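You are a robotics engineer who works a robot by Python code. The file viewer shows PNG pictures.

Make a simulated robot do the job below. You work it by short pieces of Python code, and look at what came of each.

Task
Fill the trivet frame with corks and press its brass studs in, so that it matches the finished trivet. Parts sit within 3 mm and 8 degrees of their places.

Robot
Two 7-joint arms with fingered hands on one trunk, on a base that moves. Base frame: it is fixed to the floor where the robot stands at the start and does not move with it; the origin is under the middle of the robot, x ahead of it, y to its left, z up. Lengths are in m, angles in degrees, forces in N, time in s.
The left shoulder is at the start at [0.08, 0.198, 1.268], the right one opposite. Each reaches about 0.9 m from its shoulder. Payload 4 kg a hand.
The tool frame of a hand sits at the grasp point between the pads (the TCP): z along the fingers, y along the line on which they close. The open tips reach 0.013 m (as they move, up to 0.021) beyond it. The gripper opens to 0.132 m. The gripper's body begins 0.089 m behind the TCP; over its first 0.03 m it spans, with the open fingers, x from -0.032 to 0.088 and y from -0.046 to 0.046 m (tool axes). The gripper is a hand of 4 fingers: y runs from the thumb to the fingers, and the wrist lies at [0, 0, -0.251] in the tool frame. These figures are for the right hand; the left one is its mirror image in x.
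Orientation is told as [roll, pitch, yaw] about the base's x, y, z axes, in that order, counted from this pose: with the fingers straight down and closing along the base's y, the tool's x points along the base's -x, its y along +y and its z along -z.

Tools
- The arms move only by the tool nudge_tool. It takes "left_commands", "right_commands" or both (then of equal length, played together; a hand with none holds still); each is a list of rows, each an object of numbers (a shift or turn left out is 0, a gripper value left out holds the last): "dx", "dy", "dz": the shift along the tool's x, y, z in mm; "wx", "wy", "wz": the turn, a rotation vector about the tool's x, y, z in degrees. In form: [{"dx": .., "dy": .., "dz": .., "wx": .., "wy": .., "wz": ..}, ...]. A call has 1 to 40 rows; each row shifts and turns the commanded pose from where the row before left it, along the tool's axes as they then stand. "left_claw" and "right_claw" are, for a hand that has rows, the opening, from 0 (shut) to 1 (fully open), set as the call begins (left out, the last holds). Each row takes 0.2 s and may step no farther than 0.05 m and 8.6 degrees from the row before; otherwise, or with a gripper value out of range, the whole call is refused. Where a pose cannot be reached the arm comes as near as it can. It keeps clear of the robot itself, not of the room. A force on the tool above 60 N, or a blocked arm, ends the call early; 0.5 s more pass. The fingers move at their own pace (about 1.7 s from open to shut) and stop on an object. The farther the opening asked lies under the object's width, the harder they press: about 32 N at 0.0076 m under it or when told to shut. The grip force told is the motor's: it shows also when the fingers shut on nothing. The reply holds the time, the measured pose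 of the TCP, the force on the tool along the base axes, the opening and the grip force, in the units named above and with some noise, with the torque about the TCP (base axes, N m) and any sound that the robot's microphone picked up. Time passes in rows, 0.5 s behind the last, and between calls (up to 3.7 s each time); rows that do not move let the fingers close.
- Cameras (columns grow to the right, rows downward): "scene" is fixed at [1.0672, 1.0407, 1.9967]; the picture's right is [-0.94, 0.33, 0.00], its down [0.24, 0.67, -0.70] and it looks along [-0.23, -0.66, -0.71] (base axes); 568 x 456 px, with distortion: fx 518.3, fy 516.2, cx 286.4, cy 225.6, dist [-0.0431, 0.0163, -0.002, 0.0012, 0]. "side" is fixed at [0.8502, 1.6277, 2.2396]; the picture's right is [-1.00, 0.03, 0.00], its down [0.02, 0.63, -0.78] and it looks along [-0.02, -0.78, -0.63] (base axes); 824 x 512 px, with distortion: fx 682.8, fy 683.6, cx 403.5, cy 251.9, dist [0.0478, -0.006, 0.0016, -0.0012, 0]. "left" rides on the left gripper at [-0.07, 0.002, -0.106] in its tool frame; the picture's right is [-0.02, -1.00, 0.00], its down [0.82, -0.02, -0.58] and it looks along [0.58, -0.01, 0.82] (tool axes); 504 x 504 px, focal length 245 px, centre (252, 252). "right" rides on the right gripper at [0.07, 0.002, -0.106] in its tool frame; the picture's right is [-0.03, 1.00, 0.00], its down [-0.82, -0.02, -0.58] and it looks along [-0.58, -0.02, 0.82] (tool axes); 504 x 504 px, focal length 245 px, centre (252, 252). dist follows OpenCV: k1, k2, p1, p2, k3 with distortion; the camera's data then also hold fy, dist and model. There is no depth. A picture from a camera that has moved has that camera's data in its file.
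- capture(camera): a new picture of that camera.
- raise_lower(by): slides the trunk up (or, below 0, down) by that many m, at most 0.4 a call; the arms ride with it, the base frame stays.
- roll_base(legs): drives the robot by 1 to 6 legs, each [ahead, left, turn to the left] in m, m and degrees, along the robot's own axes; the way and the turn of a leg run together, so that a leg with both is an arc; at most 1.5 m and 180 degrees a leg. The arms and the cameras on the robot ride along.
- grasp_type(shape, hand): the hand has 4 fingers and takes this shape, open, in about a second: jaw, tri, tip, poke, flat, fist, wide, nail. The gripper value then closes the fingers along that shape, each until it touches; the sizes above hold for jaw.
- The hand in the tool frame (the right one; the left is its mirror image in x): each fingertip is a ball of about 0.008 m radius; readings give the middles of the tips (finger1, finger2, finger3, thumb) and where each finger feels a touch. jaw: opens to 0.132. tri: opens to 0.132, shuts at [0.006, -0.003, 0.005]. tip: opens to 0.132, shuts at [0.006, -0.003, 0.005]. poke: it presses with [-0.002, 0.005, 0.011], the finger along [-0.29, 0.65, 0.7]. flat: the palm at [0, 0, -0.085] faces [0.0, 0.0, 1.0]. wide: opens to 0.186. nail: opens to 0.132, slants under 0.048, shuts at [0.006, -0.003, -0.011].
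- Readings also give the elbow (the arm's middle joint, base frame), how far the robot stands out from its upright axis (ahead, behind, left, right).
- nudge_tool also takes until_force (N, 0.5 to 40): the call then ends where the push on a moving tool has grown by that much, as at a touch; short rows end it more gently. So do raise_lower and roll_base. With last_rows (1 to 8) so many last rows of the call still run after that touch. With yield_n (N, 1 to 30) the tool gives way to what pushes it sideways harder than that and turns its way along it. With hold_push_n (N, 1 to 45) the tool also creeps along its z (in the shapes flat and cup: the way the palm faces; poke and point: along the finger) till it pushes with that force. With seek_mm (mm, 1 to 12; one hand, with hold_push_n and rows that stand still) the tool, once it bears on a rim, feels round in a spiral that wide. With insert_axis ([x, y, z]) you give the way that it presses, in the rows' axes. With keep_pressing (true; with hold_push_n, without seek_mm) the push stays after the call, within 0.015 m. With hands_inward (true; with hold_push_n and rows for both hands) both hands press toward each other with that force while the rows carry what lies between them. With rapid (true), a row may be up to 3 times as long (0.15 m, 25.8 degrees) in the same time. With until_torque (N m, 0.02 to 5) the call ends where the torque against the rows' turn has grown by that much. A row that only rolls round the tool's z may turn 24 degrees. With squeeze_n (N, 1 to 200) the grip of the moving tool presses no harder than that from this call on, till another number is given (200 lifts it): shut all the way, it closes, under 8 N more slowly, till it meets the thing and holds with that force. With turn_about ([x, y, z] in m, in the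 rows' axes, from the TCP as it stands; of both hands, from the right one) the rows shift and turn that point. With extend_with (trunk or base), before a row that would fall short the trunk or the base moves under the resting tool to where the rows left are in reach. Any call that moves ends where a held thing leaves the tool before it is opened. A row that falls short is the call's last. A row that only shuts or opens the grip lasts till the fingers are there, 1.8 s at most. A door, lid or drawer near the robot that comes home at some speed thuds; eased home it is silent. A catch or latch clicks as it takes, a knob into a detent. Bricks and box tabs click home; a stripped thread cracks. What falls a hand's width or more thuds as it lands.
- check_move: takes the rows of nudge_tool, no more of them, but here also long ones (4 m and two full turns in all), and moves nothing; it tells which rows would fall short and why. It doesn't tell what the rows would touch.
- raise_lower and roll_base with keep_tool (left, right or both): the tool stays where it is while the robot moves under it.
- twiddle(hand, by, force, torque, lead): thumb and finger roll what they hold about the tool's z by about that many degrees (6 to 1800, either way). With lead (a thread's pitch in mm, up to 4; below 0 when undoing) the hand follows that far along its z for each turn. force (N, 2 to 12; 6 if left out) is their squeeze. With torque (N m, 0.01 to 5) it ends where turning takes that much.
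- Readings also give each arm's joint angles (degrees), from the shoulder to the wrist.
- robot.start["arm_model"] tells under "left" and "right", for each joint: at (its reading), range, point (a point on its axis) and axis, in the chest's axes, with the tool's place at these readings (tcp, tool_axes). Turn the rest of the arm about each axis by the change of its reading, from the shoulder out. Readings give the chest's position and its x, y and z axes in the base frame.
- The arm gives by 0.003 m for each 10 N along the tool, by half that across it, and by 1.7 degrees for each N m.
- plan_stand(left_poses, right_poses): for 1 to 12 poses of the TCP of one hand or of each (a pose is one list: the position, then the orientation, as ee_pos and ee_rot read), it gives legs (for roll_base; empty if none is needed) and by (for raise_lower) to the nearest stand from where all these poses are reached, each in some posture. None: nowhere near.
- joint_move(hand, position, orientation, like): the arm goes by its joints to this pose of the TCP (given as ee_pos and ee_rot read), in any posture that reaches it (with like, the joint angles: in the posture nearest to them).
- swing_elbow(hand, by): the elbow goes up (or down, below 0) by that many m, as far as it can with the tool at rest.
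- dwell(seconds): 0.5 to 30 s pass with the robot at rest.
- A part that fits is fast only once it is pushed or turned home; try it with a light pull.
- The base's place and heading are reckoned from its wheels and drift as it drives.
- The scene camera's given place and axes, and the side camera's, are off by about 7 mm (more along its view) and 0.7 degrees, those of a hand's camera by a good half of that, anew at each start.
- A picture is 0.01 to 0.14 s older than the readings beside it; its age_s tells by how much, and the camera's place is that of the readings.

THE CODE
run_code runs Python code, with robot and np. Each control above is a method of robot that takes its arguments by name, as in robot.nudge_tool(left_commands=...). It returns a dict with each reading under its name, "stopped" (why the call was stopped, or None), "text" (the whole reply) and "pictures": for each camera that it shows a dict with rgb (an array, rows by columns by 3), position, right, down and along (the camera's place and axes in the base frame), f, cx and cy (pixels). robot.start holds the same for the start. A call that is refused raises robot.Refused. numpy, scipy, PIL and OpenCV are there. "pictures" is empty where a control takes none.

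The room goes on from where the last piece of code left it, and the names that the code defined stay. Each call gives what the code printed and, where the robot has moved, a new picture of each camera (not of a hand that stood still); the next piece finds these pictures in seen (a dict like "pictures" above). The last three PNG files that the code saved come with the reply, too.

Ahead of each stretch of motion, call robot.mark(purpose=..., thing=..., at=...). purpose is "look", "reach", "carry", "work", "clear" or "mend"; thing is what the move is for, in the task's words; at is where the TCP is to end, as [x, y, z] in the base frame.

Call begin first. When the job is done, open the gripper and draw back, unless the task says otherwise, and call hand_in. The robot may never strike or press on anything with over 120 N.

Request:
begin()

```text
The code runs in /workdir/runs/start0.
time: 0.0
left_ee_pos: [0.5388, 0.3408, 1.0672]
left_ee_rot: [0.0, 0.1, 0.1]
left_ft_force: [0.2, -0.2, 0.2]
left_moment: [-0.06, -0.01, -0.01]
left_width: 0.1321
left_gripper_force: 0.1
left_shape: jaw
left_fingertips: [[-0.0182, 0.0737, 0.0048], [0.0176, 0.0735, 0.0051], [0.0178, -0.0735, 0.005], [-0.0173, -0.0732, 0.0051]]
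left_joint angles: [17.2, 18.0, 95.8, 4.5, 74.2, -164.0, 147.0]
left_elbow: [0.2625, 0.251, 1.2102]
right_ee_pos: [0.5176, -0.0901, 0.987]
right_ee_rot: [0.0, 0.2, 0.0]
right_ft_force: [-0.3, -0.4, 0.2]
right_moment: [-0.03, 0.01, -0.04]
right_width: 0.132
right_gripper_force: 0.0
right_shape: jaw
right_fingertips: [[0.0175, 0.0741, 0.0048], [-0.0172, 0.0737, 0.0053], [-0.0184, -0.0745, 0.0052], [0.018, -0.0744, 0.0051]]
right_joint angles: [-13.9, -2.7, 89.7, 31.1, 105.7, 164.0, 29.6]
right_elbow: [0.231, -0.1613, 1.1282]
trunk travel left (down, up): [-0.677, 0.163]
robot x, y, heading: [0.0028, 0.0018, 0.1]
stands out: [0.634, 0.275, 0.423, 0.279]
chest position: [0.0036, -0.0007, 1.2687]
chest axes: [[1.0, 0.0, -0.0026], [0.0, 1.0, -0.0007], [0.0026, 0.0007, 1.0]]
at 0 s; pictures: scene, right, left, side
```

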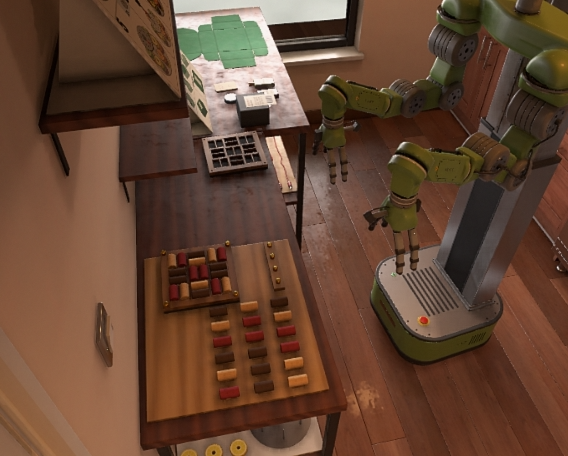

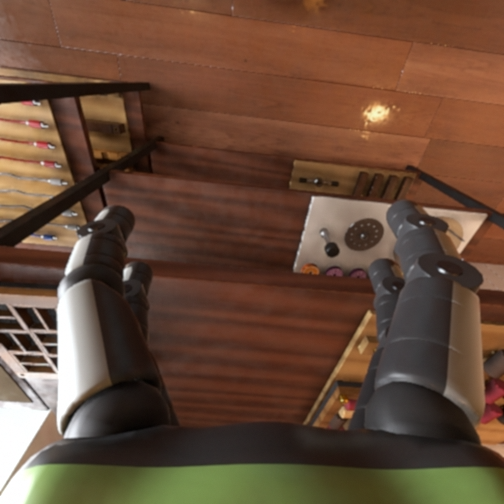

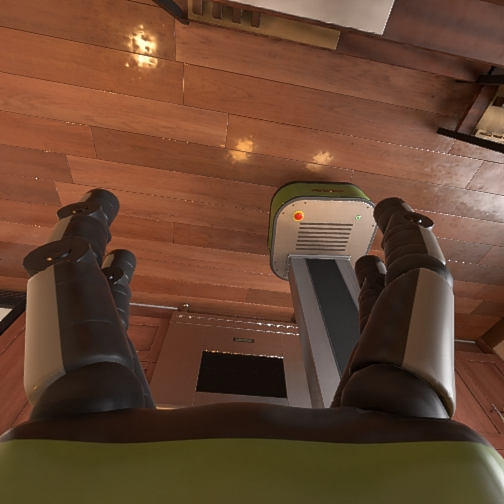

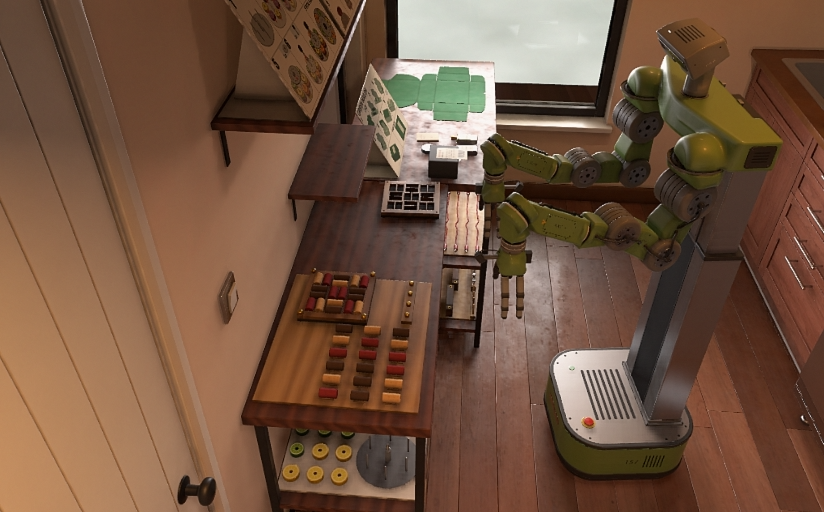

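```python
import numpy as np, cv2
from PIL import Image
st = robot.start
print(st.keys())
for k,v in st['pictures'].items():
    print(k, {kk:(vv if kk!='rgb' else vv.shape) for kk,vv in v.items()})
print(st['arm_model'])
def crop(img,x0,y0,x1,y1,s,name):
    c=img[y0:y1,x0:x1]
    c=cv2.resize(c,None,fx=s,fy=s,interpolation=cv2.INTER_CUBIC)
    Image.fromarray(c).save(name)
P=st['pictures']
crop(P['scene']['rgb'],135,225,345,425,5,'a.png')
crop(P['side']['rgb'],250,255,450,425,5,'b.png')
crop(P['scene']['rgb'],185,115,285,190,9,'c.png')
```

```text
dict_keys(['stopped', 'text', 'time', 'left_ee_pos', 'left_ee_rot', 'left_ft_force', 'left_moment', 'left_width', 'left_gripper_force', 'left_shape', 'left_fingertips', 'left_joint angles', 'left_elbow', 'right_ee_pos', 'right_ee_rot', 'right_ft_force', 'right_moment', 'right_width', 'right_gripper_force', 'right_shape', 'right_fingertips', 'right_joint angles', 'right_elbow', 'trunk travel left (down, up)', 'robot x, y, heading', 'stands out', 'chest position', 'chest axes', 'pictures', 'arm_model'])
scene {'position': array([1.0672, 1.0407, 1.9967]), 'right': array([-0.9438,  0.3306,  0.    ]), 'down': array([ 0.2362,  0.6743, -0.6997]), 'along': array([-0.2313, -0.6604, -0.7145]), 'f': 518.3, 'cx': 286.4, 'cy': 225.6, 'fy': 516.2, 'dist': array([-0.0431,  0.0163, -0.002 ,  0.0012,  0.    ]), 'model': 'radial', 'age_s': 0.07, 'rgb': (456, 568, 3)}
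right {'position': array([ 0.4465, -0.0884,  1.0932]), 'right': array([ 0.0252,  0.9997, -0.0018]), 'down': array([ 0.8165, -0.0196,  0.5769]), 'along': array([ 0.5767, -0.0161, -0.8168]), 'f': 245.1, 'cx': 252.0, 'cy': 252.0, 'age_s': 0.031, 'rgb': (504, 504, 3)}
left {'position': array([0.6081, 0.3395, 1.1748]), 'right': array([ 2.390e-02, -9.997e-01, -2.000e-04]), 'down': array([-0.8156, -0.0197,  0.5782]), 'along': array([-0.578 , -0.0136, -0.8159]), 'f': 245.1, 'cx': 252.0, 'cy': 252.0, 'age_s': 0.053, 'rgb': (504, 504, 3)}
side {'position': array([0.8502, 1.6277, 2.2396]), 'right': array([-0.9996,  0.0267,  0.    ]), 'down': array([ 0.0167,  0.6256, -0.78  ]), 'along': array([-0.0208, -0.7797, -0.6258]), 'f': 682.8, 'cx': 403.5, 'cy': 251.9, 'fy': 683.6, 'dist': array([ 0.0478, -0.006 ,  0.0016, -0.0012,  0.    ]), 'model': 'radial', 'age_s': 0.093, 'rgb': (512, 824, 3)}
{'left': {'at': [17.19, 17.99, 95.78, 4.45, 74.25, -163.98, 147.04], 'range': [[-107.0, 107.0], [-66.0, 124.0], [-26.0, 95.0], [2.0, 147.0], [-164.0, 164.0], [-164.0, 164.0], [-172.0, 172.0]], 'point': [[0.0764, 0.1966, 0.1005], [0.0767, 0.1967, 0.0005], [0.1267, 0.2121, -0.1591], [0.2594, 0.2532, -0.0581], [0.3578, 0.2836, -0.0434], [0.5322, 0.3376, 0.0552], [0.5325, 0.3378, -0.0148]], 'axis': [[-0.0026, -0.0007, 1.0], [0.2956, -0.9553, 0.0001], [0.2956, -0.9553, 0.0001], [0.2956, -0.9553, 0.0001], [-0.8405, -0.2602, -0.4752], [-0.7293, -0.4717, 0.4956], [-0.005, -0.0021, 1.0]], 'slides': [False, False, False, False, False, False, False], 'tcp': [0.5334, 0.3381, -0.1961], 'tool_axes': [[-1.0, 0.0006, -0.0049], [0.0006, 1.0, 0.0021], [0.005, 0.0021, -1.0]]}, 'right': {'at': [-13.87, -2.66, 89.69, 31.12, 105.69, 163.97, 29.58], 'range': [[-107.0, 107.0], [-66.0, 124.0], [-26.0, 95.0], [2.0, 147.0],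 [-164.0, 164.0], [-164.0, 164.0], [-172.0, 172.0]], 'point': [[0.0764, -0.1985, 0.1003], [0.0767, -0.1984, 0.0002], [0.0696, -0.2002, -0.1676], [0.2341, -0.1595, -0.1398], [0.3342, -0.1348, -0.1252], [0.5115, -0.091, -0.0268], [0.5118, -0.091, -0.0968]], 'axis': [[0.0026, 0.0007, -1.0], [0.2398, -0.9708, 0.0], [0.2398, -0.9708, 0.0], [0.2398, -0.9708, 0.0], [0.8547, 0.2111, 0.4743], [0.7552, 0.4278, -0.4967], [0.0042, 0.0007, -1.0]], 'slides': [False, False, False, False, False, False, False], 'tcp': [0.5126, -0.0908, -0.2782], 'tool_axes': [[-1.0, 0.0, -0.0042], [0.0, 1.0, 0.0007], [0.0042, 0.0007, -1.0]]}}
at 0 s; pictures: a.png, b.png, c.png
```

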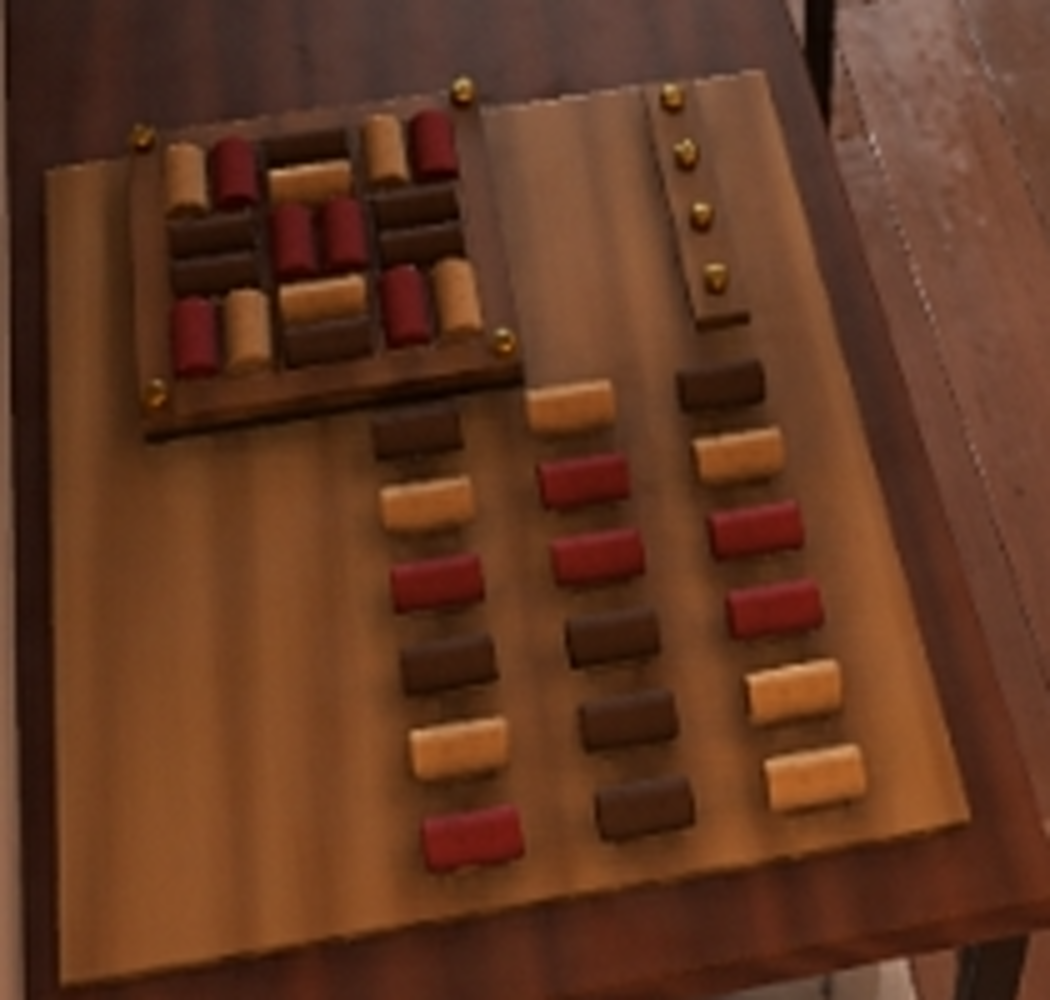

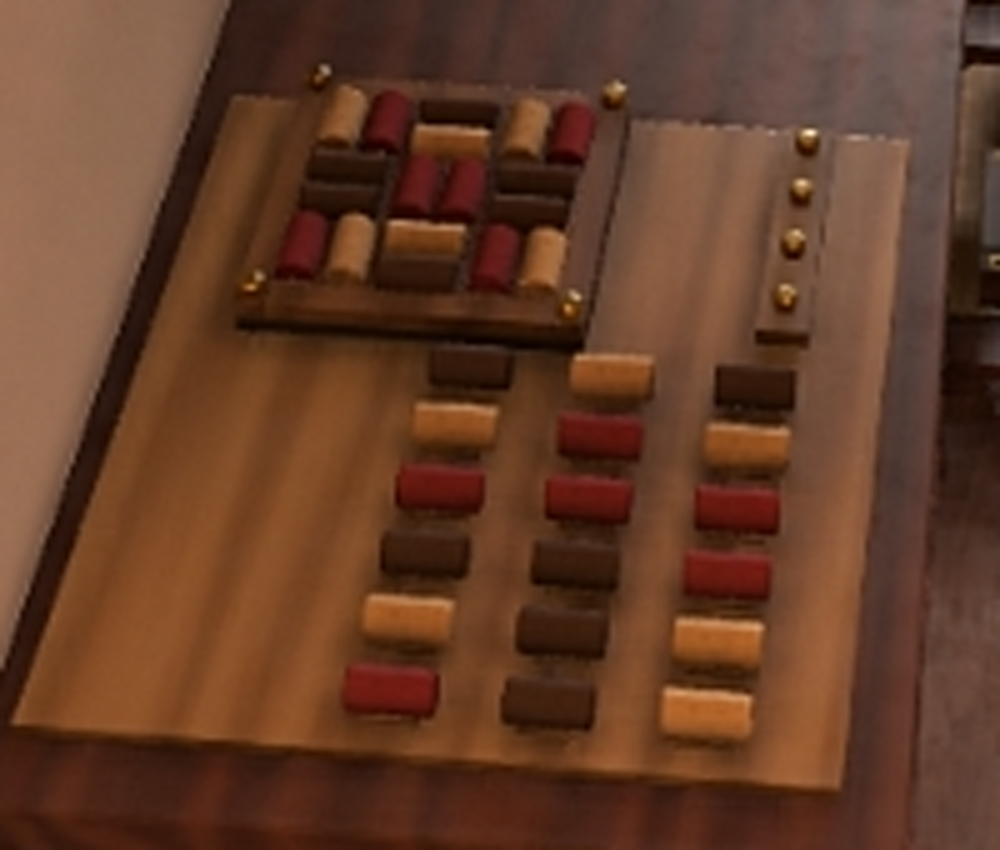

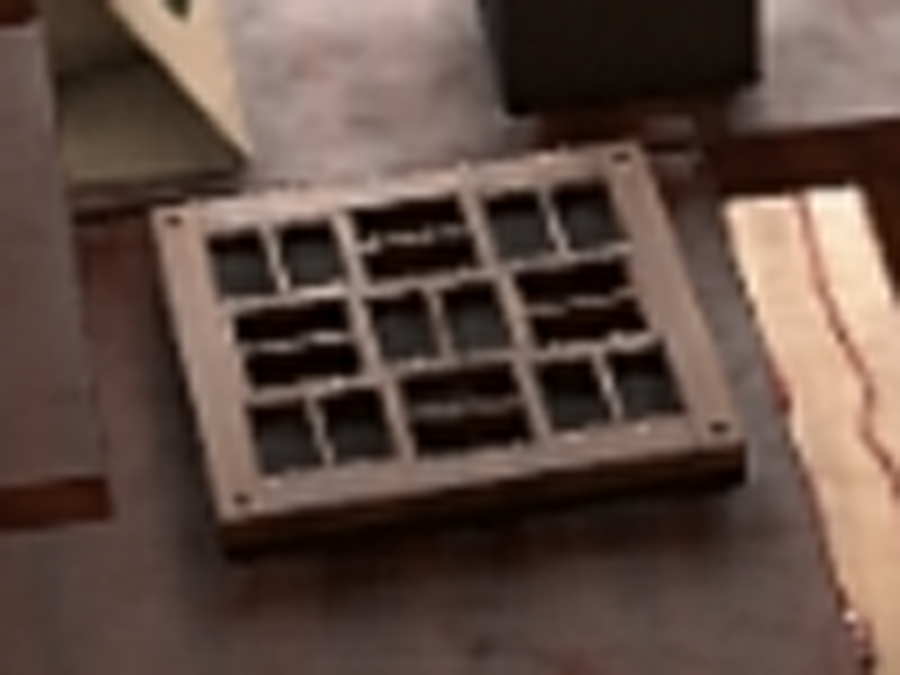

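```python
def cap(cam,n=1):
    acc=None
    for i in range(n):
        r=robot.capture(camera=cam)
        p=r['pictures'][cam]
        acc=p['rgb'].astype(float) if acc is None else acc+p['rgb']
    q=dict(p); q['rgb']=np.clip(acc/n+0.5,0,255).astype(np.uint8); q['f32']=acc/n
    return q
SC=cap('scene',8); SD=cap('side',8)
print(robot.capture(camera='scene')['text'])
def Kof(p):
    return np.array([[p['f'],0,p['cx']],[0,p.get('fy',p['f']),p['cy']],[0,0,1.]])
def Rof(p):
    R=np.array([p['right'],p['down'],p['along']]); u,s,vt=np.linalg.svd(R); return u@vt
def proj(p,X):
    X=np.atleast_2d(np.array(X,float))
    Xc=(X-p['position'])@Rof(p).T
    d=p.get('dist',np.zeros(5))
    uv,_=cv2.projectPoints(Xc,np.zeros(3),np.zeros(3),Kof(p),np.array(d,float))
    return uv.reshape(-1,2)
def ray(p,uv):
    uv=np.array(uv,float).reshape(-1,1,2)
    d=p.get('dist',np.zeros(5))
    n=cv2.undistortPoints(uv,Kof(p),np.array(d,float)).reshape(-1,2)
    v=np.c_[n,np.ones(len(n))]@Rof(p)
    return v/np.linalg.norm(v,axis=1,keepdims=True)
def onz(p,uv,z):
    v=ray(p,uv); t=(z-p['position'][2])/v[:,2]
    return p['position']+v*t[:,None]
def tri(obs):
    A=np.zeros((3,3)); b=np.zeros(3)
    for p,uv in obs:
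        v=ray(p,uv)[0]; M=np.eye(3)-np.outer(v,v); A+=M; b+=M@p['position']
    X=np.linalg.solve(A,b)
    return X,[np.round(proj(p,X)[0]-np.array(uv),1) for p,uv in obs]
def crop(img,x0,y0,x1,y1,s,name,gam=1.0):
    c=img[y0:y1,x0:x1].astype(float)
    c=255*(np.clip(c,0,255)/255)**gam
    c=cv2.resize(c.astype(np.float32),None,fx=s,fy=s,interpolation=cv2.INTER_CUBIC)
    Image.fromarray(np.clip(c,0,255).astype(np.uint8)).save(name)
crop(SD['f32'],370,170,450,230,12,'a.png',0.7)
crop(SC['f32'],190,120,280,185,11,'b.png',0.7)
def c2(u,v,x0,y0,s): return (x0+(u+.5)/s-.5, y0+(v+.5)/s-.5)
pairs={'s1':((143,137),(322,73)),'s2':((463,91),(614,94)),'s3':((156,393),(253,283)),'s4':((504,341),(570,304)),
't1':((672,96),(807,140)),'t2':((685,152),(800,189)),'t3':((701,214),(793,241)),'t4':((715,277),(785,297)),
'm1':((47,172),(232,97)),'m2':((762,70),(908,141)),'m3':((62,984),(13,723)),'m4':((969,820),(840,790)),
'A6':((472,840),(391,689)),'C6':((814,777),(707,714)),'C1':((721,385),(755,386)),'A1':((418,435),(471,367))}
for k,(a,b) in pairs.items():
    X,e=tri([(SC,c2(*a,135,225,5)),(SD,c2(*b,250,255,5))]); print(k,np.round(X,4),e)
```

```text
taken
s1 [ 1.0816 -0.0206  0.8593] [array([-1.4,  2. ]), array([ 1.7, -1.5])]
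s2 [0.898  0.0239 0.8774] [array([-1.3,  2.4]), array([ 1.7, -2. ])]
s3 [1.1087 0.1544 0.8458] [array([-1.9,  2.2]), array([ 2.2, -1.6])]
s4 [0.9221 0.1972 0.8653] [array([-1.4,  2.2]), array([ 1.8, -1.7])]
t1 [0.7809 0.0594 0.868 ] [array([-1.1,  2.3]), array([ 1.5, -2. ])]
t2 [0.7865 0.1006 0.8649] [array([-1.1,  2.3]), array([ 1.5, -1.9])]
t3 [0.7925 0.1481 0.866 ] [array([-1.1,  2.1]), array([ 1.5, -1.7])]
t4 [0.7983 0.1891 0.8601] [array([-1.2,  2.1]), array([ 1.6, -1.8])]
m1 [ 1.1431 -0.0504  0.8166] [array([-1.8,  2.4]), array([ 2.2, -1.8])]
m2 [0.7179 0.0403 0.849 ] [array([-1. ,  2.2]), array([ 1.4, -1.9])]
m3 [1.2123 0.4484 0.8076] [array([-1.7,  1.4]), array([ 1.8, -0.7])]
m4 [0.7812 0.522  0.8311] [array([-1.1,  1.6]), array([ 1.3, -1.2])]
A6 [1.0116 0.4574 0.8395] [array([-1.5,  1.7]), array([ 1.8, -1.1])]
C6 [0.8477 0.4841 0.847 ] [array([-1.3,  1.8]), array([ 1.6, -1.3])]
C1 [0.8173 0.2555 0.8541] [array([-1.2,  2. ]), array([ 1.6, -1.6])]
A1 [0.9792 0.2251 0.8428] [array([-1.5,  2. ]), array([ 1.8, -1.5])]
at 0 s; pictures: a.png, b.png
```

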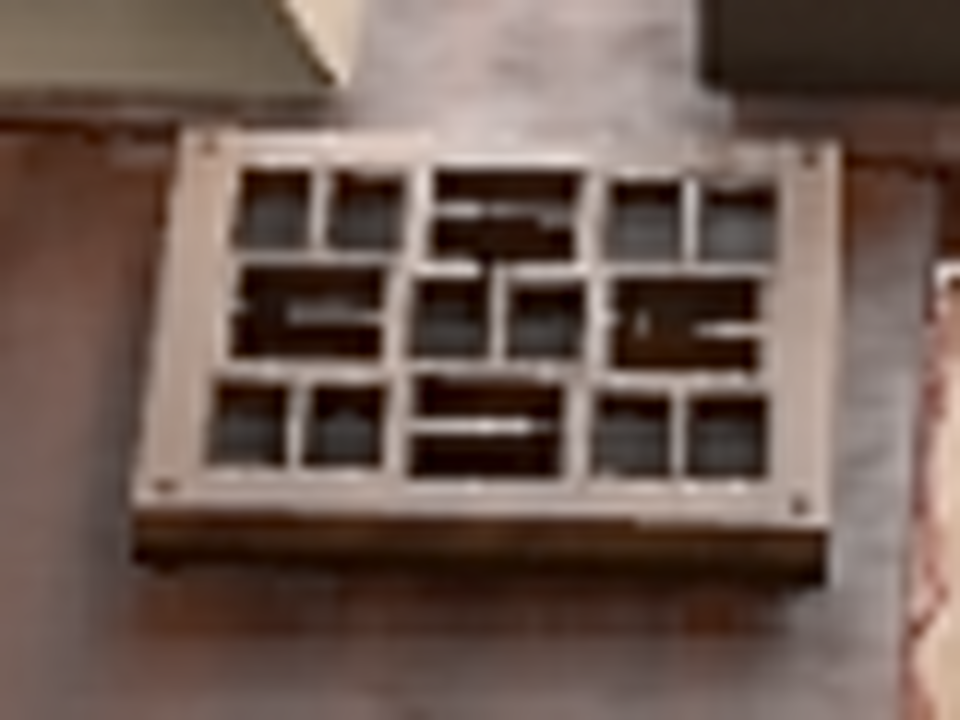

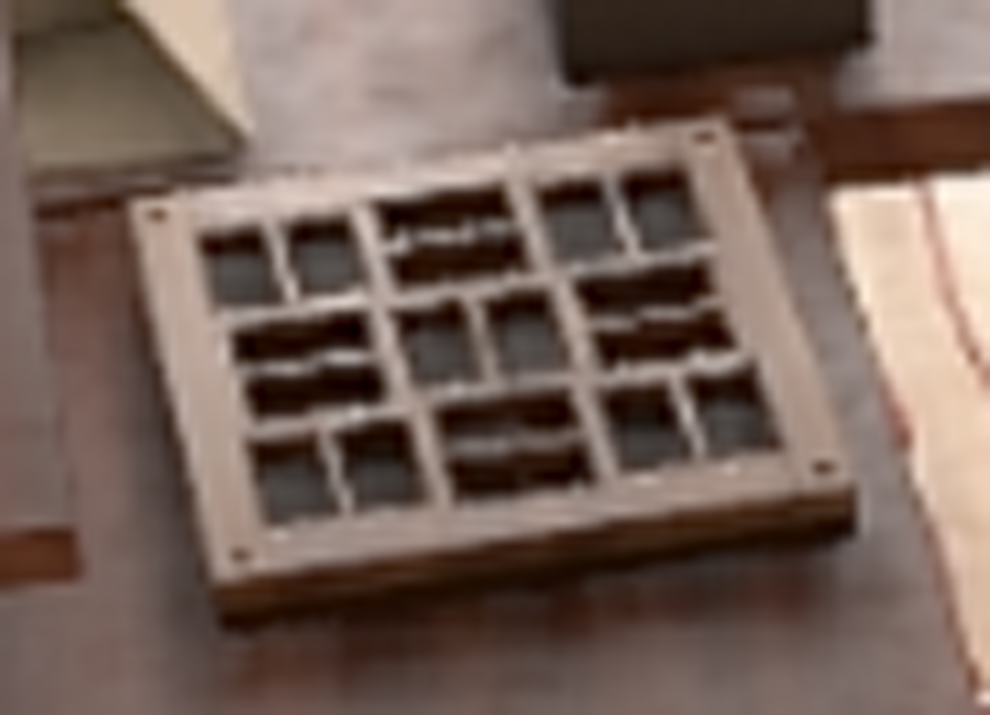

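```python
RC=cap('right',6); LC=cap('left',4)
crop(RC['f32'],0,0,504,504,2,'a.png',0.7)
a=cv2.resize(SC['f32'][140:280,310:430].astype(np.float32),None,fx=7,fy=7,interpolation=cv2.INTER_CUBIC)
Image.fromarray(np.clip(255*(np.clip(a,0,255)/255)**0.7,0,255).astype(np.uint8)).save('b.png')
crop(SD['f32'],460,190,560,330,7,'c.png',0.7)
from scipy.spatial.transform import Rotation as Rot
R0=np.diag([-1.,1,-1])
def Rtool(rpy):
    return Rot.from_euler('xyz',rpy,degrees=True).as_matrix()@R0
for h in ['left','right']:
    R=Rtool(st[h+'_ee_rot']); tips=np.array(st[h+'_fingertips'])@R.T+np.array(st[h+'_ee_pos'])
    print(h,tips.round(4)); print(((proj(SC,tips)-[310,140]+.5)*7-.5).round(0)); print(((proj(SD,tips)-[460,190]+.5)*7-.5).round(0))
    print('hand',proj(RC if h=='right' else LC,tips).round(1))
```

```text
left [[0.5569 0.4145 1.0624]
 [0.5211 0.4143 1.0621]
 [0.5211 0.2673 1.0622]
 [0.5562 0.2676 1.0621]]
[[667. 935.]
 [762. 908.]
 [559. 611.]
 [472. 635.]]
[[347. 875.]
 [448. 873.]
 [383. 600.]
 [291. 603.]]
hand [[ 96.8 201.7]
 [118.7 259.6]
 [372.2 264.5]
 [392.8 209.2]]
right [[ 0.5001 -0.016   0.9823]
 [ 0.5348 -0.0164  0.9816]
 [ 0.536  -0.1646  0.9817]
 [ 0.4996 -0.1645  0.982 ]]
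[[272. 284.]
 [197. 302.]
 [ 65. 101.]
 [139.  84.]]
[[313. 313.]
 [233. 315.]
 [188. 119.]
 [268. 117.]]
hand [[402.6 207.9]
 [381.5 263. ]
 [126.4 269.5]
 [103.1 213.4]]
at 0 s; pictures: a.png, b.png, c.png
```

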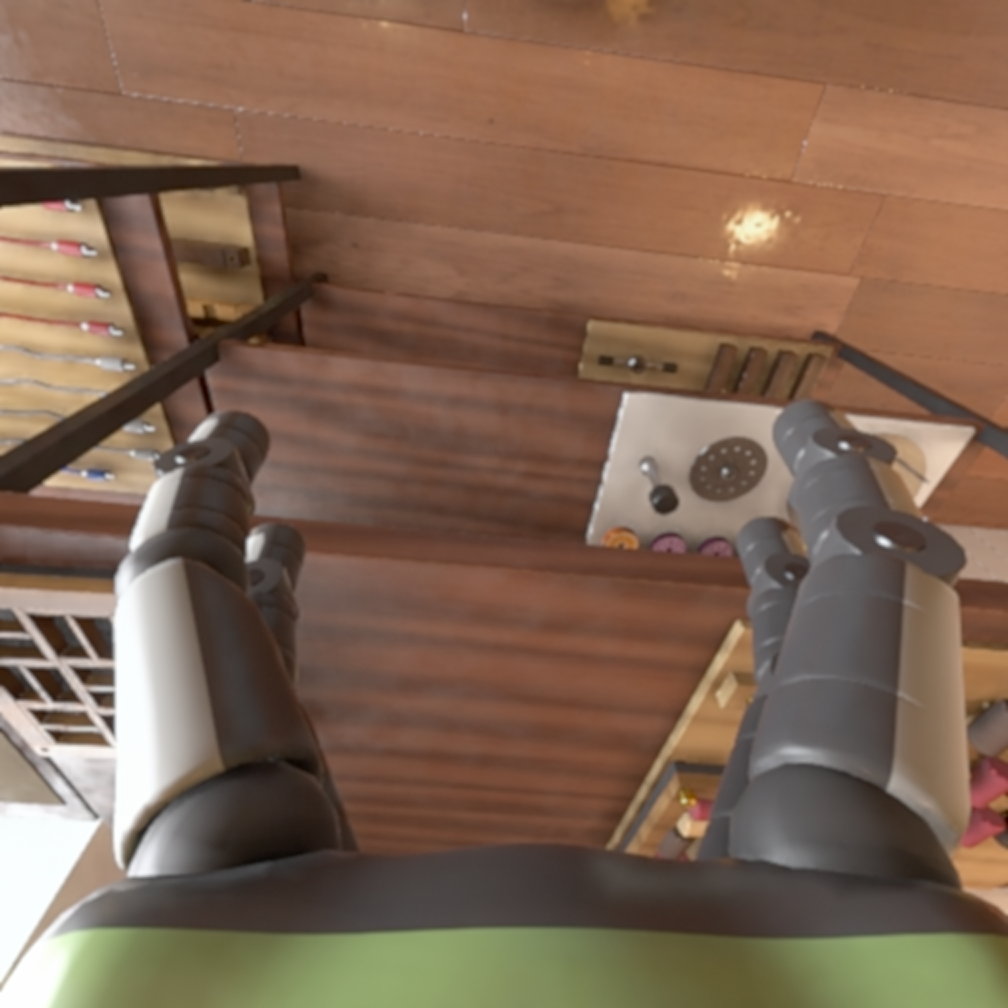

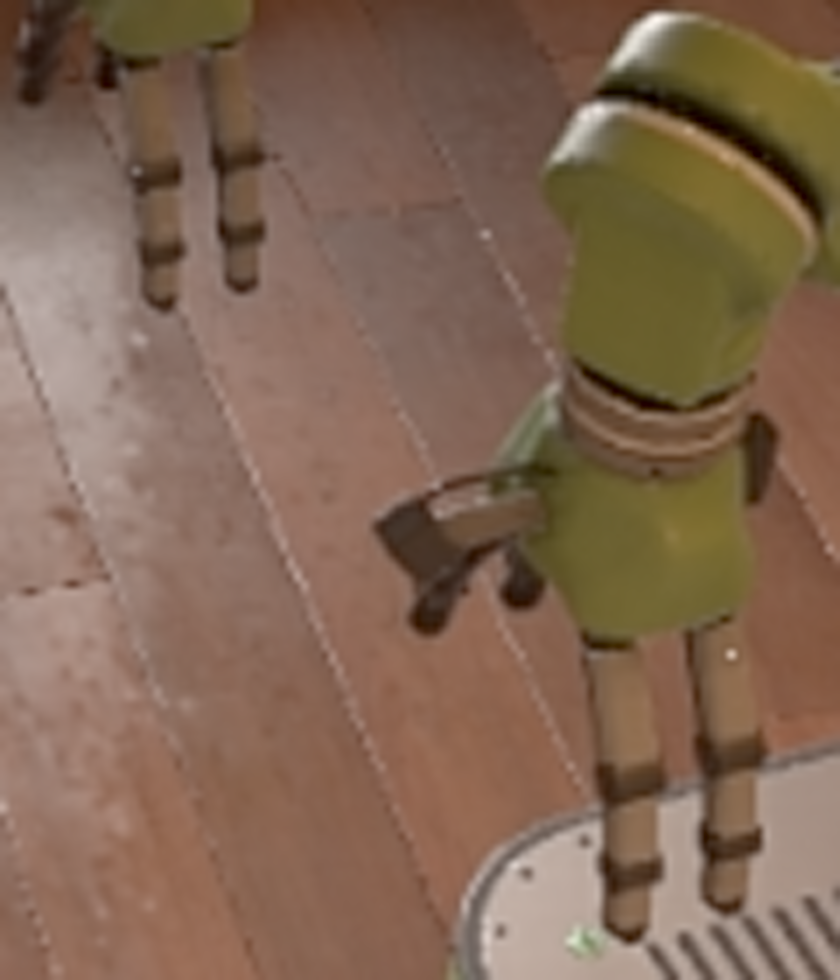

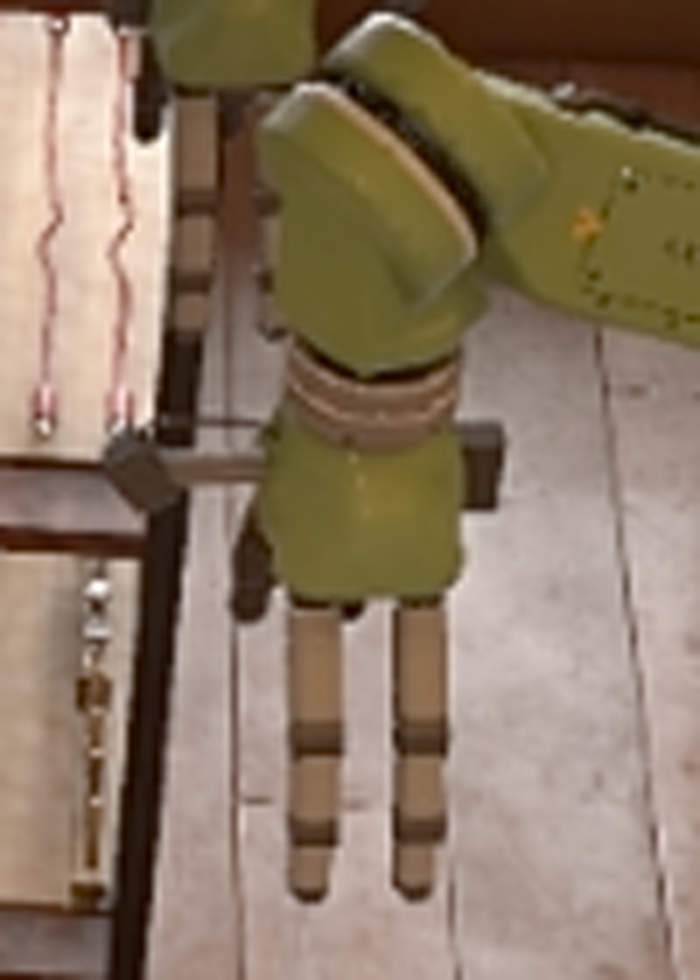

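```python
from scipy.optimize import least_squares
def adj(p,d):
    q=dict(p); R=Rof(p)@Rot.from_rotvec(d[3:6]).as_matrix().T
    q['position']=p['position']+d[:3]; q['right'],q['down'],q['along']=R; return q
tipsW={h:np.array(st[h+'_fingertips'])@Rtool(st[h+'_ee_rot']).T+np.array(st[h+'_ee_pos']) for h in ['left','right']}
known=[]
for h,i,uv in [('left',0,(626,922)),('left',1,(724,895)),('left',2,(521,590)),('left',3,(429,615)),('right',0,(241,276)),('right',1,(162,293)),('right',2,(31,87)),('right',3,(107,73))]:
    known.append((0,tipsW[h][i],c2(*uv,310,140,7)))
for h,i,uv in [('left',0,(308,884)),('left',1,(412,882)),('left',3,(250,605)),('right',0,(274,322)),('right',1,(190,322)),('right',2,(146,125))]:
    known.append((1,tipsW[h][i],c2(*uv,460,190,7)))
pts={}
for k,(a,b) in pairs.items():
    pts[k]=[(0,c2(*a,135,225,5)),(1,c2(*b,250,255,5))]
corks_px={'A1':((418,435),(471,367)),'A2':((426,504),(455,425)),'A3':((437,583),(440,487)),'A4':((448,665),(425,553)),'A5':((459,749),(408,620)),'A6':((472,840),(391,689)),
'B1':((570,406),(612,376)),'B2':((584,481),(600,436)),'B3':((598,557),(588,499)),'B4':((613,638),(575,564)),'B5':((628,720),(561,632)),'B6':((644,808),(548,702)),
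'C1':((721,385),(755,386)),'C2':((738,455),(747,446)),'C3':((756,529),(737,509)),'C4':((775,608),(727,573)),'C5':((794,691),(718,642)),'C6':((814,777),(707,714))}
for k,(a,b) in corks_px.items(): pts[k]=[(0,c2(*a,135,225,5)),(1,c2(*b,250,255,5))]
for k,(a,b) in {'h1':((156,215),(208,146)),'h2':((705,136),(809,159)),'h3':((239,555),(166,486)),'h4':((823,467),(799,504)),
 'f1':((130,202),(183,128)),'f2':((722,120),(838,143)),'f3':((218,585),(135,507)),'f4':((853,484),(828,528))}.items():
    pts[k]=[(0,c2(*a,190,120,11)),(1,c2(*b,370,170,12))]
pts['m2'].append((2,c2(738,620,0,0,2)))
pts['s2'].append((2,c2(686,798,0,0,2)))
grp={k:(k[0] if k[0] in 'stmhf' else 'c') for k in pts}; 
for k in pts:
    if k[0]=='h': grp[k]='f'
G=sorted(set(grp.values())); names=list(pts)
cams=[SC,SD,RC]
def res(x):
    cs=[adj(cams[i],x[6*i:6*i+6]) for i in range(3)]
    r=[]
    for i,s in enumerate([1,1,.55]):
        r+=list(x[6*i:6*i+3]/(0.006*s))+list(x[6*i+3:6*i+6]/np.radians(0.5*s))
    z=dict(zip(G,x[18:18+len(G)])); xy=x[18+len(G):].reshape(-1,2)
    for c,X,uv in known: r+=list((proj(cs[c],X)[0]-uv)/0.5)
    for k,p in zip(names,xy):
        for c,uv in pts[k]: r+=list((proj(cs[c],[p[0],p[1],z[grp[k]]])[0]-uv)/(0.4 if c<2 else 1.5))
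    return np.array(r)
x0=np.r_[np.zeros(18),[0.85]*len(G),np.concatenate([onz(SC,pts[k][0][1],0.85)[0,:2] for k in names])]
s=least_squares(res,x0)
x=s.x; print(s.cost, x[:18].reshape(3,6)*[1000,1000,1000,57.3,57.3,57.3])
Z=dict(zip(G,x[18:18+len(G)])); print(Z)
W={k:np.r_[p,Z[grp[k]]] for k,p in zip(names,x[18+len(G):].reshape(-1,2))}
for k in W: print(k,W[k].round(4))
dSC,dSD=x[:6].copy(),x[6:12].copy()
SCa,SDa=adj(SC,dSC),adj(SD,dSD)
print('table corners', onz(SDa,[(243,418),(432,428),(445,182),(316,195)],Z['m']-0.003).round(3))
print('shelf', [tri([(SCa,a),(SDa,b)]) for a,b in [((197,168),(358,196)),((119,176),(289,193)),((191,119),(375,126))]])
print('upper shelf', [tri([(SCa,a),(SDa,b)]) for a,b in [((187,110),(313,124)),((40,124),(212,120))]])
```

```text
17.41165541861554 [[-1.41663355  6.70419281 -3.33112981  0.15666627  0.45047212 -0.11266581]
 [-2.70964948 -4.96890203 -1.46360391 -0.09311302 -0.08193078 -0.60827484]
 [ 0.37614757 -0.77014338 -0.68198213 -0.03225735  0.03425839 -0.03030965]]
{'c': np.float64(0.8820542865430304), 'f': np.float64(0.8843425794382551), 'm': np.float64(0.8661107111871487), 's': np.float64(0.8993962253476425), 't': np.float64(0.88714028378577)}
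s1 [1.063  0.0248 0.8994]
s2 [0.8845 0.0501 0.8994]
s3 [1.0889 0.2051 0.8994]
s4 [0.9098 0.2303 0.8994]
t1 [0.7693 0.0822 0.8871]
t2 [0.7755 0.1256 0.8871]
t3 [0.7815 0.1713 0.8871]
t4 [0.7883 0.2166 0.8871]
m1 [1.121  0.004  0.8661]
m2 [0.7065 0.0615 0.8661]
m3 [1.189  0.4877 0.8661]
m4 [0.7748 0.5462 0.8661]
A6 [0.9982 0.4877 0.8821]
C6 [0.8393 0.5094 0.8821]
C1 [0.8074 0.282  0.8821]
A1 [0.9655 0.261  0.8821]
A2 [0.9725 0.3042 0.8821]
A3 [0.9789 0.3504 0.8821]
A4 [0.9852 0.3967 0.8821]
A5 [0.9919 0.4418 0.8821]
B1 [0.8865 0.2699 0.8821]
B2 [0.893  0.3164 0.8821]
B3 [0.8994 0.3621 0.8821]
B4 [0.906  0.4081 0.8821]
B5 [0.9126 0.4531 0.8821]
B6 [0.9189 0.4985 0.8821]
C2 [0.8134 0.3269 0.8821]
C3 [0.8199 0.3723 0.8821]
C4 [0.8263 0.4178 0.8821]
C5 [0.8326 0.4638 0.8821]
h1 [ 0.8316 -0.4804  0.8843]
h2 [ 0.6497 -0.4652  0.8843]
h3 [ 0.847  -0.3019  0.8843]
h4 [ 0.6661 -0.2854  0.8843]
f1 [ 0.8385 -0.4903  0.8843]
f2 [ 0.6409 -0.473   0.8843]
f3 [ 0.8561 -0.2909  0.8843]
f4 [ 0.6593 -0.2741  0.8843]
table corners [[ 1.204  0.542  0.863]
 [ 0.742  0.591  0.863]
 [ 0.617 -0.502  0.863]
 [ 1.088 -0.435  0.863]]
shelf [(array([ 0.9226182 , -0.06063404,  1.10332499]), [array([ 0.4, -1.1]), array([-0.5,  0.9])]), (array([ 1.12905269, -0.10456975,  1.09292527]), [array([ 0. , -0.1]), array([-0. ,  0.1])]), (array([ 0.8927238 , -0.08055962,  1.28533465]), [array([  8.2, -16. ]), array([-9.7, 12.8])])]
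upper shelf [(array([0.98393998, 0.40178675, 1.58546471]), [array([ 0.6, -3.3]), array([-0.8,  2.3])]), (array([1.18155237, 0.38948972, 1.59447936]), [array([ 0.6, -1.2]), array([-0.5,  0.7])])]
at 0 s; pictures: none, as the robot has not moved
```

```python
print('estop',tri([(SCa,(423.5,320)),(SDa,(588,423)),(LC,(298,216))]))
crop(SD['f32'],270,105,400,235,7,'a.png',0.6)
crop(SC['f32'],105,100,225,220,8,'b.png',0.6)
crop(SD['f32'],530,330,710,500,5,'c.png',0.7)
print('legs', onz(RC,[(409,167),(160,139),(149,86)],0.0).round(3))
print('leg side', onz(SDa,[(478,346)],0.0).round(3))
```

```text
estop (array([0.14815791, 0.1363714 , 0.26350257]), [array([0.7, 1. ]), array([-0.5, -0.6]), array([0.6, 0.2])])
legs [[ 0.779  0.589  0.   ]
 [ 0.639 -0.475  0.   ]
 [ 0.458 -0.472  0.   ]]
leg side [[ 0.439 -0.489  0.   ]]
at 0 s; pictures: a.png, b.png, c.png
```

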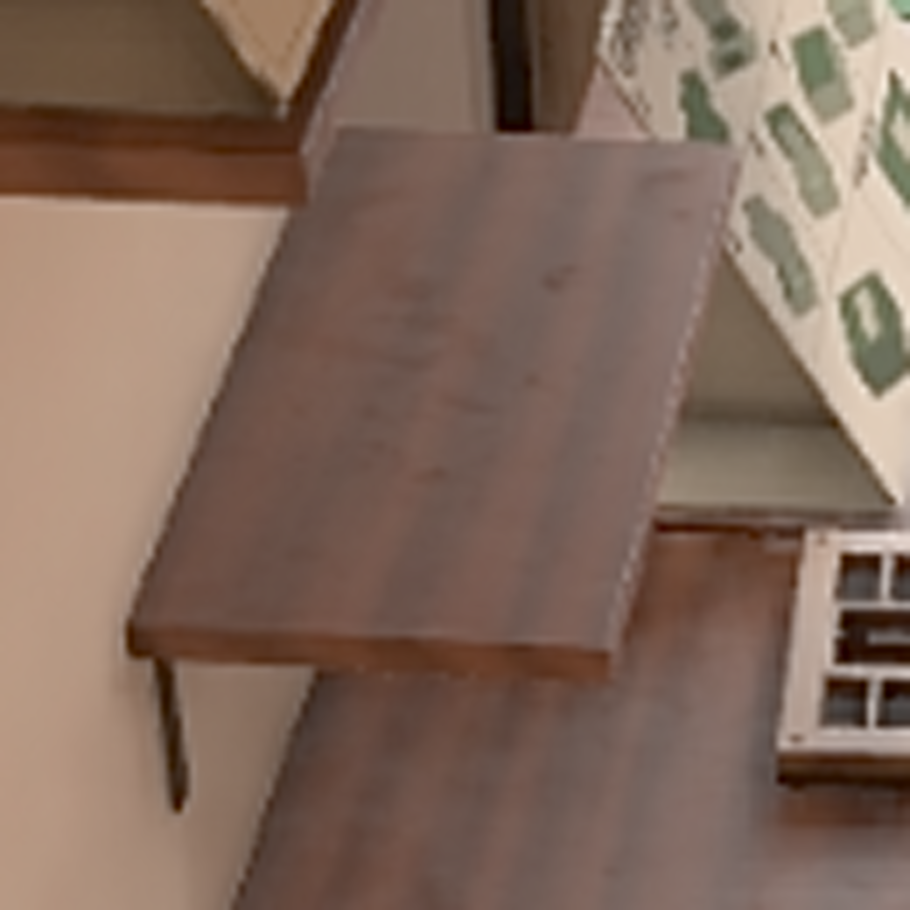

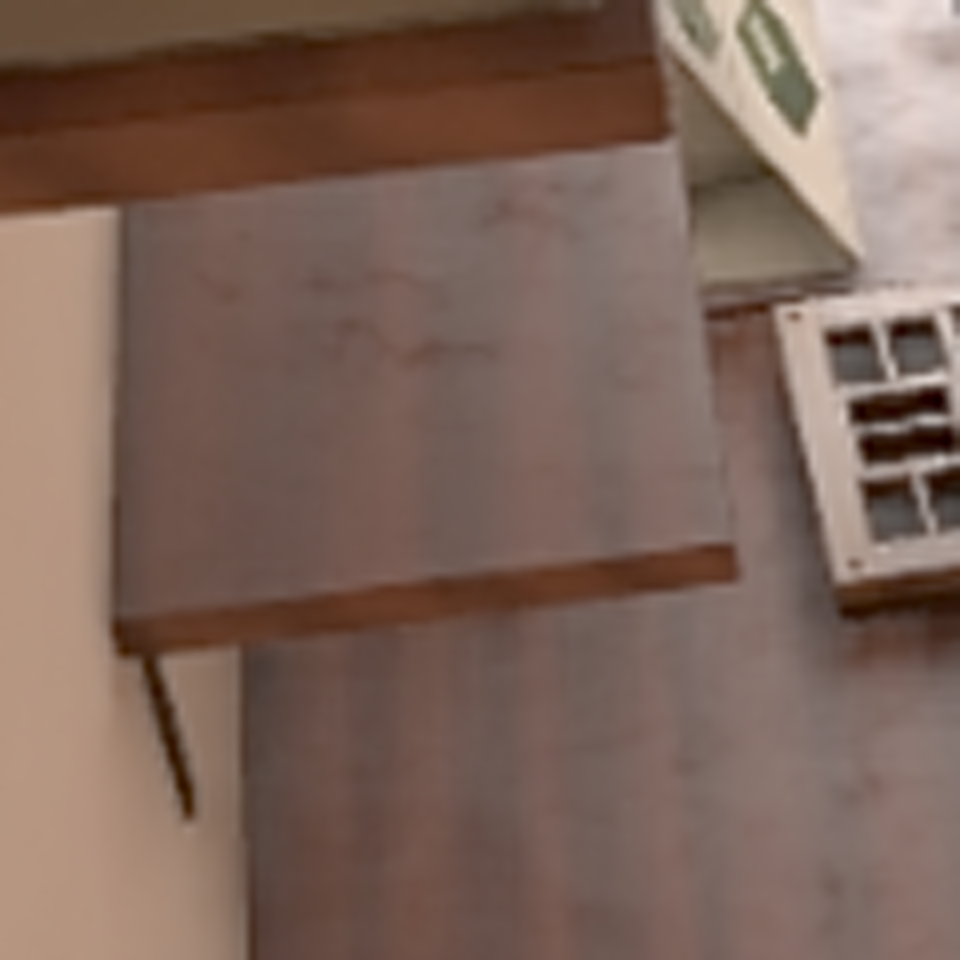

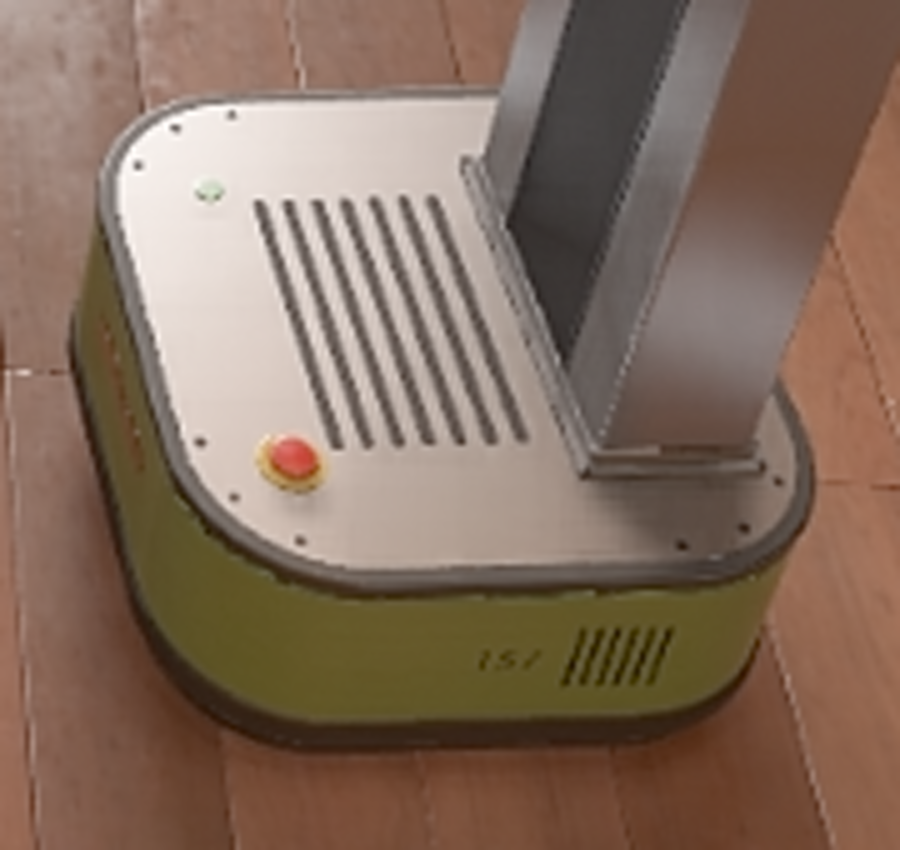

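```python
for a,b in [((733,545),(612,651)),((116,622),(129,621))]:
    print(tri([(SCa,c2(*a,105,100,8)),(SDa,c2(*b,270,105,7))]))
print(onz(SDa,[c2(740,147,270,105,7),c2(338,127,270,105,7)],1.10))
print('base',onz(SDa,[c2(*p,530,330,5) for p in [(100,190),(125,125),(200,93),(170,470),(215,540),(280,578),(350,596),(700,592),(780,550),(815,480)]],0.245).round(3))
print('shelf edges under the table', onz(RC,[c2(*p,0,0,2) for p in [(320,283),(815,338)]],0.0), [onz(RC,[c2(*p,0,0,2) for p in [(220,343),(975,425)]],z).round(3) for z in (0.4,0.5,0.6)])
th=np.radians(-6.5); Uh=np.array([np.cos(th),np.sin(th)]); Vh=np.array([-np.sin(th),np.cos(th)])
AM=st['arm_model']
def fk(h,q,all=False):
    m=AM[h]; T=np.eye(4); ptsl=[]
    for i in range(7):
        a=np.array(m['axis'][i]); a=a/np.linalg.norm(a); p=np.array(m['point'][i])
        ptsl.append(T[:3,:3]@p+T[:3,3])
        R=Rot.from_rotvec(a*np.radians(q[i]-m['at'][i])).as_matrix()
        M=np.eye(4); M[:3,:3]=R; M[:3,3]=p-R@p; T=T@M
    pos=T[:3,:3]@np.array(m['tcp'])+T[:3,3]; R=T[:3,:3]@np.array(m['tool_axes']).T
    return (pos,R,np.array(ptsl)) if all else (pos,R)
def ik(h,pos,R,q0,w=1e-4):
    rg=np.array(AM[h]['range'])
    def f(q):
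        p,Rr=fk(h,q); return np.r_[(p-pos)*10,Rot.from_matrix(Rr@R.T).as_rotvec(),w*(q-q0)/57.3*10]
    s=least_squares(f,np.clip(q0,rg[:,0]+.1,rg[:,1]-.1),bounds=(rg[:,0],rg[:,1]))
    p,Rr=fk(h,s.x); return s.x,np.linalg.norm(p-pos),np.degrees(np.linalg.norm(Rot.from_matrix(Rr@R.T).as_rotvec()))
for h in ['left','right']:
  for d in [0.3,0.35,0.4,0.5,0.6,0.62,0.64,0.66]:
    for dz in [-0.14,-0.05,0.0]:
        sy=0.198 if h=='left' else -0.198
        q,e,ea=ik(h,np.array([0.0767+d,sy,dz-0.251]),R0,np.array(AM[h]['at']))
        print(h,d,dz,q.round(0),round(e,4),round(ea,1))
```

```text
(array([ 0.9247144 , -0.07081367,  1.09376581]), [array([ 0. , -0.1]), array([-0.1,  0.1])])
(array([ 1.1283147 , -0.08021828,  1.10790012]), [array([ 0.1, -0.2]), array([-0.1,  0.1])])
[[ 0.86759473 -0.50328021  1.1       ]
 [ 1.06745915 -0.53130538  1.1       ]]
base [[ 0.222 -0.135  0.245]
 [ 0.189 -0.201  0.245]
 [ 0.123 -0.233  0.245]
 [ 0.227  0.125  0.245]
 [ 0.209  0.184  0.245]
 [ 0.172  0.216  0.245]
 [ 0.128  0.232  0.245]
 [-0.111  0.236  0.245]
 [-0.177  0.204  0.245]
 [-0.223  0.147  0.245]]
shelf edges under the table [[ 0.64775741 -0.47770809  0.        ]
 [ 0.78651434  0.58419292  0.        ]] [array([[ 0.648, -0.495,  0.4  ],
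       [ 0.803,  0.631,  0.4  ]]), array([[ 0.619, -0.436,  0.5  ],
       [ 0.751,  0.527,  0.5  ]]), array([[ 0.59 , -0.378,  0.6  ],
       [ 0.7  ,  0.423,  0.6  ]])]
left 0.3 -0.14 [   0.  -48.   84.   76.   61. -149.  151.] 0.0 0.0
left 0.3 -0.05 [   0.   -2.   95.    2.   74. -164.  164.] 0.0928 22.6
left 0.3 0.0 [   0.    3.   95.    2.   75. -164.  164.] 0.1264 17.6
left 0.35 -0.14 [   0.  -37.   87.   60.   57. -143.  146.] 0.0 0.0
left 0.35 -0.05 [   0.  -40.   95.   68.   74. -164.  164.] 0.0038 5.7
left 0.35 0.0 [   0.    7.   95.    2.   74. -164.  164.] 0.0869 13.6
left 0.4 -0.14 [   0.  -24.   87.   45.   52. -137.  142.] 0.0 0.0
left 0.4 -0.05 [   0.  -21.   95.   45.   74. -164.  164.] 0.0011 1.0
left 0.4 0.0 [   0.   11.   95.    2.   74. -164.  164.] 0.0454 10.2
left 0.5 -0.14 [   0.    7.   70.   24.   45. -127.  135.] 0.0 0.0
left 0.5 -0.05 [   0.   12.   79.   20.   57. -144.  147.] 0.0 0.0
left 0.5 0.0 [   0.   17.   84.   13.   63. -152.  153.] 0.0 0.0
left 0.6 -0.14 [   0.   46.   31.   15.   37. -113.  127.] 0.0 0.0
left 0.6 -0.05 [   0.   48.   40.   14.   46. -128.  136.] 0.0 0.0
left 0.6 0.0 [   0.   52.   42.   13.   51. -136.  141.] 0.0 0.0
left 0.62 -0.14 [   0.   59.   14.   15.   35. -108.  124.] 0.0 0.0
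left 0.62 -0.05 [   0.   58.   27.   14.   43. -124.  133.] 0.0 0.0
left 0.62 0.0 [   0.   62.   29.   13.   48. -131.  138.] 0.0 0.0
left 0.64 -0.14 [  0.  77. -12.  19.  31. -99. 120.] 0.0012 1.7
left 0.64 -0.05 [   0.   74.    6.   16.   39. -117.  129.] 0.0 0.0
left 0.64 0.0 [   0.   76.    9.   15.   44. -125.  134.] 0.0 0.0
left 0.66 -0.14 [  0.  77. -12.  19.  28. -94. 118.] 0.0041 5.6
left 0.66 -0.05 [   0.   85.  -12.   19.   35. -108.  125.] 0.0021 3.0
left 0.66 0.0 [   0.   90.  -12.   19.   38. -115.  128.] 0.0018 2.6
right 0.3 -0.14 [ -0. -45.  80.  79. 115. 153.  26.] 0.0 0.0
right 0.3 -0.05 [ -0. -55.  95.  85. 106. 164.  16.] 0.0041 7.0
right 0.3 0.0 [ -0. -58.  95.  97. 106. 164.  16.] 0.0085 15.4
right 0.35 -0.14 [ -0. -33.  80.  66. 118. 150.  28.] 0.0 0.0
right 0.35 -0.05 [ -0. -40.  95.  68. 106. 164.  16.] 0.0039 5.8
right 0.35 0.0 [ -0. -43.  95.  81. 106. 164.  16.] 0.0088 14.8
right 0.4 -0.14 [ -0. -20.  77.  55. 122. 146.  32.] 0.0 0.0
right 0.4 -0.05 [ -0. -21.  95.  45. 106. 164.  16.] 0.0011 1.1
right 0.4 0.0 [ -0. -26.  95.  60. 106. 164.  16.] 0.0084 11.2
right 0.5 -0.14 [ -0.   9.  60.  37. 130. 135.  40.] 0.0 0.0
right 0.5 -0.05 [ -0.  13.  72.  30. 116. 153.  26.] 0.0 0.0
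right 0.5 0.0 [ -0.  17.  79.  21. 109. 160.  19.] 0.0 0.0
right 0.6 -0.14 [ -0.  46.  26.  22. 141. 117.  51.] 0.0 0.0
right 0.6 -0.05 [ -0.  48.  35.  23. 130. 134.  41.] 0.0 0.0
right 0.6 0.0 [ -0.  52.  37.  21. 124. 142.  34.] 0.0 0.0
right 0.62 -0.14 [ -0.  59.  12.  20. 144. 110.  54.] 0.0 0.0
right 0.62 -0.05 [ -0.  58.  23.  21. 134. 128.  45.] 0.0 0.0
right 0.62 0.0 [ -0.  61.  25.  20. 129. 136.  39.] 0.0 0.0
right 0.64 -0.14 [ -0.  77. -12.  19. 149.  99.  60.] 0.0012 1.6
right 0.64 -0.05 [ -0.  73.   4.  19. 140. 119.  50.] 0.0 0.0
right 0.64 0.0 [ -0.  76.   7.  19. 135. 127.  45.] 0.0 0.0
right 0.66 -0.14 [ -0.  77. -12.  19. 152.  94.  62.] 0.0041 5.6
right 0.66 -0.05 [ -0.  85. -12.  19. 145. 109.  55.] 0.0021 2.9
right 0.66 0.0 [ -0.  90. -12.  19. 142. 116.  52.] 0.0018 2.6
at 0 s; pictures: none, as the robot has not moved
```

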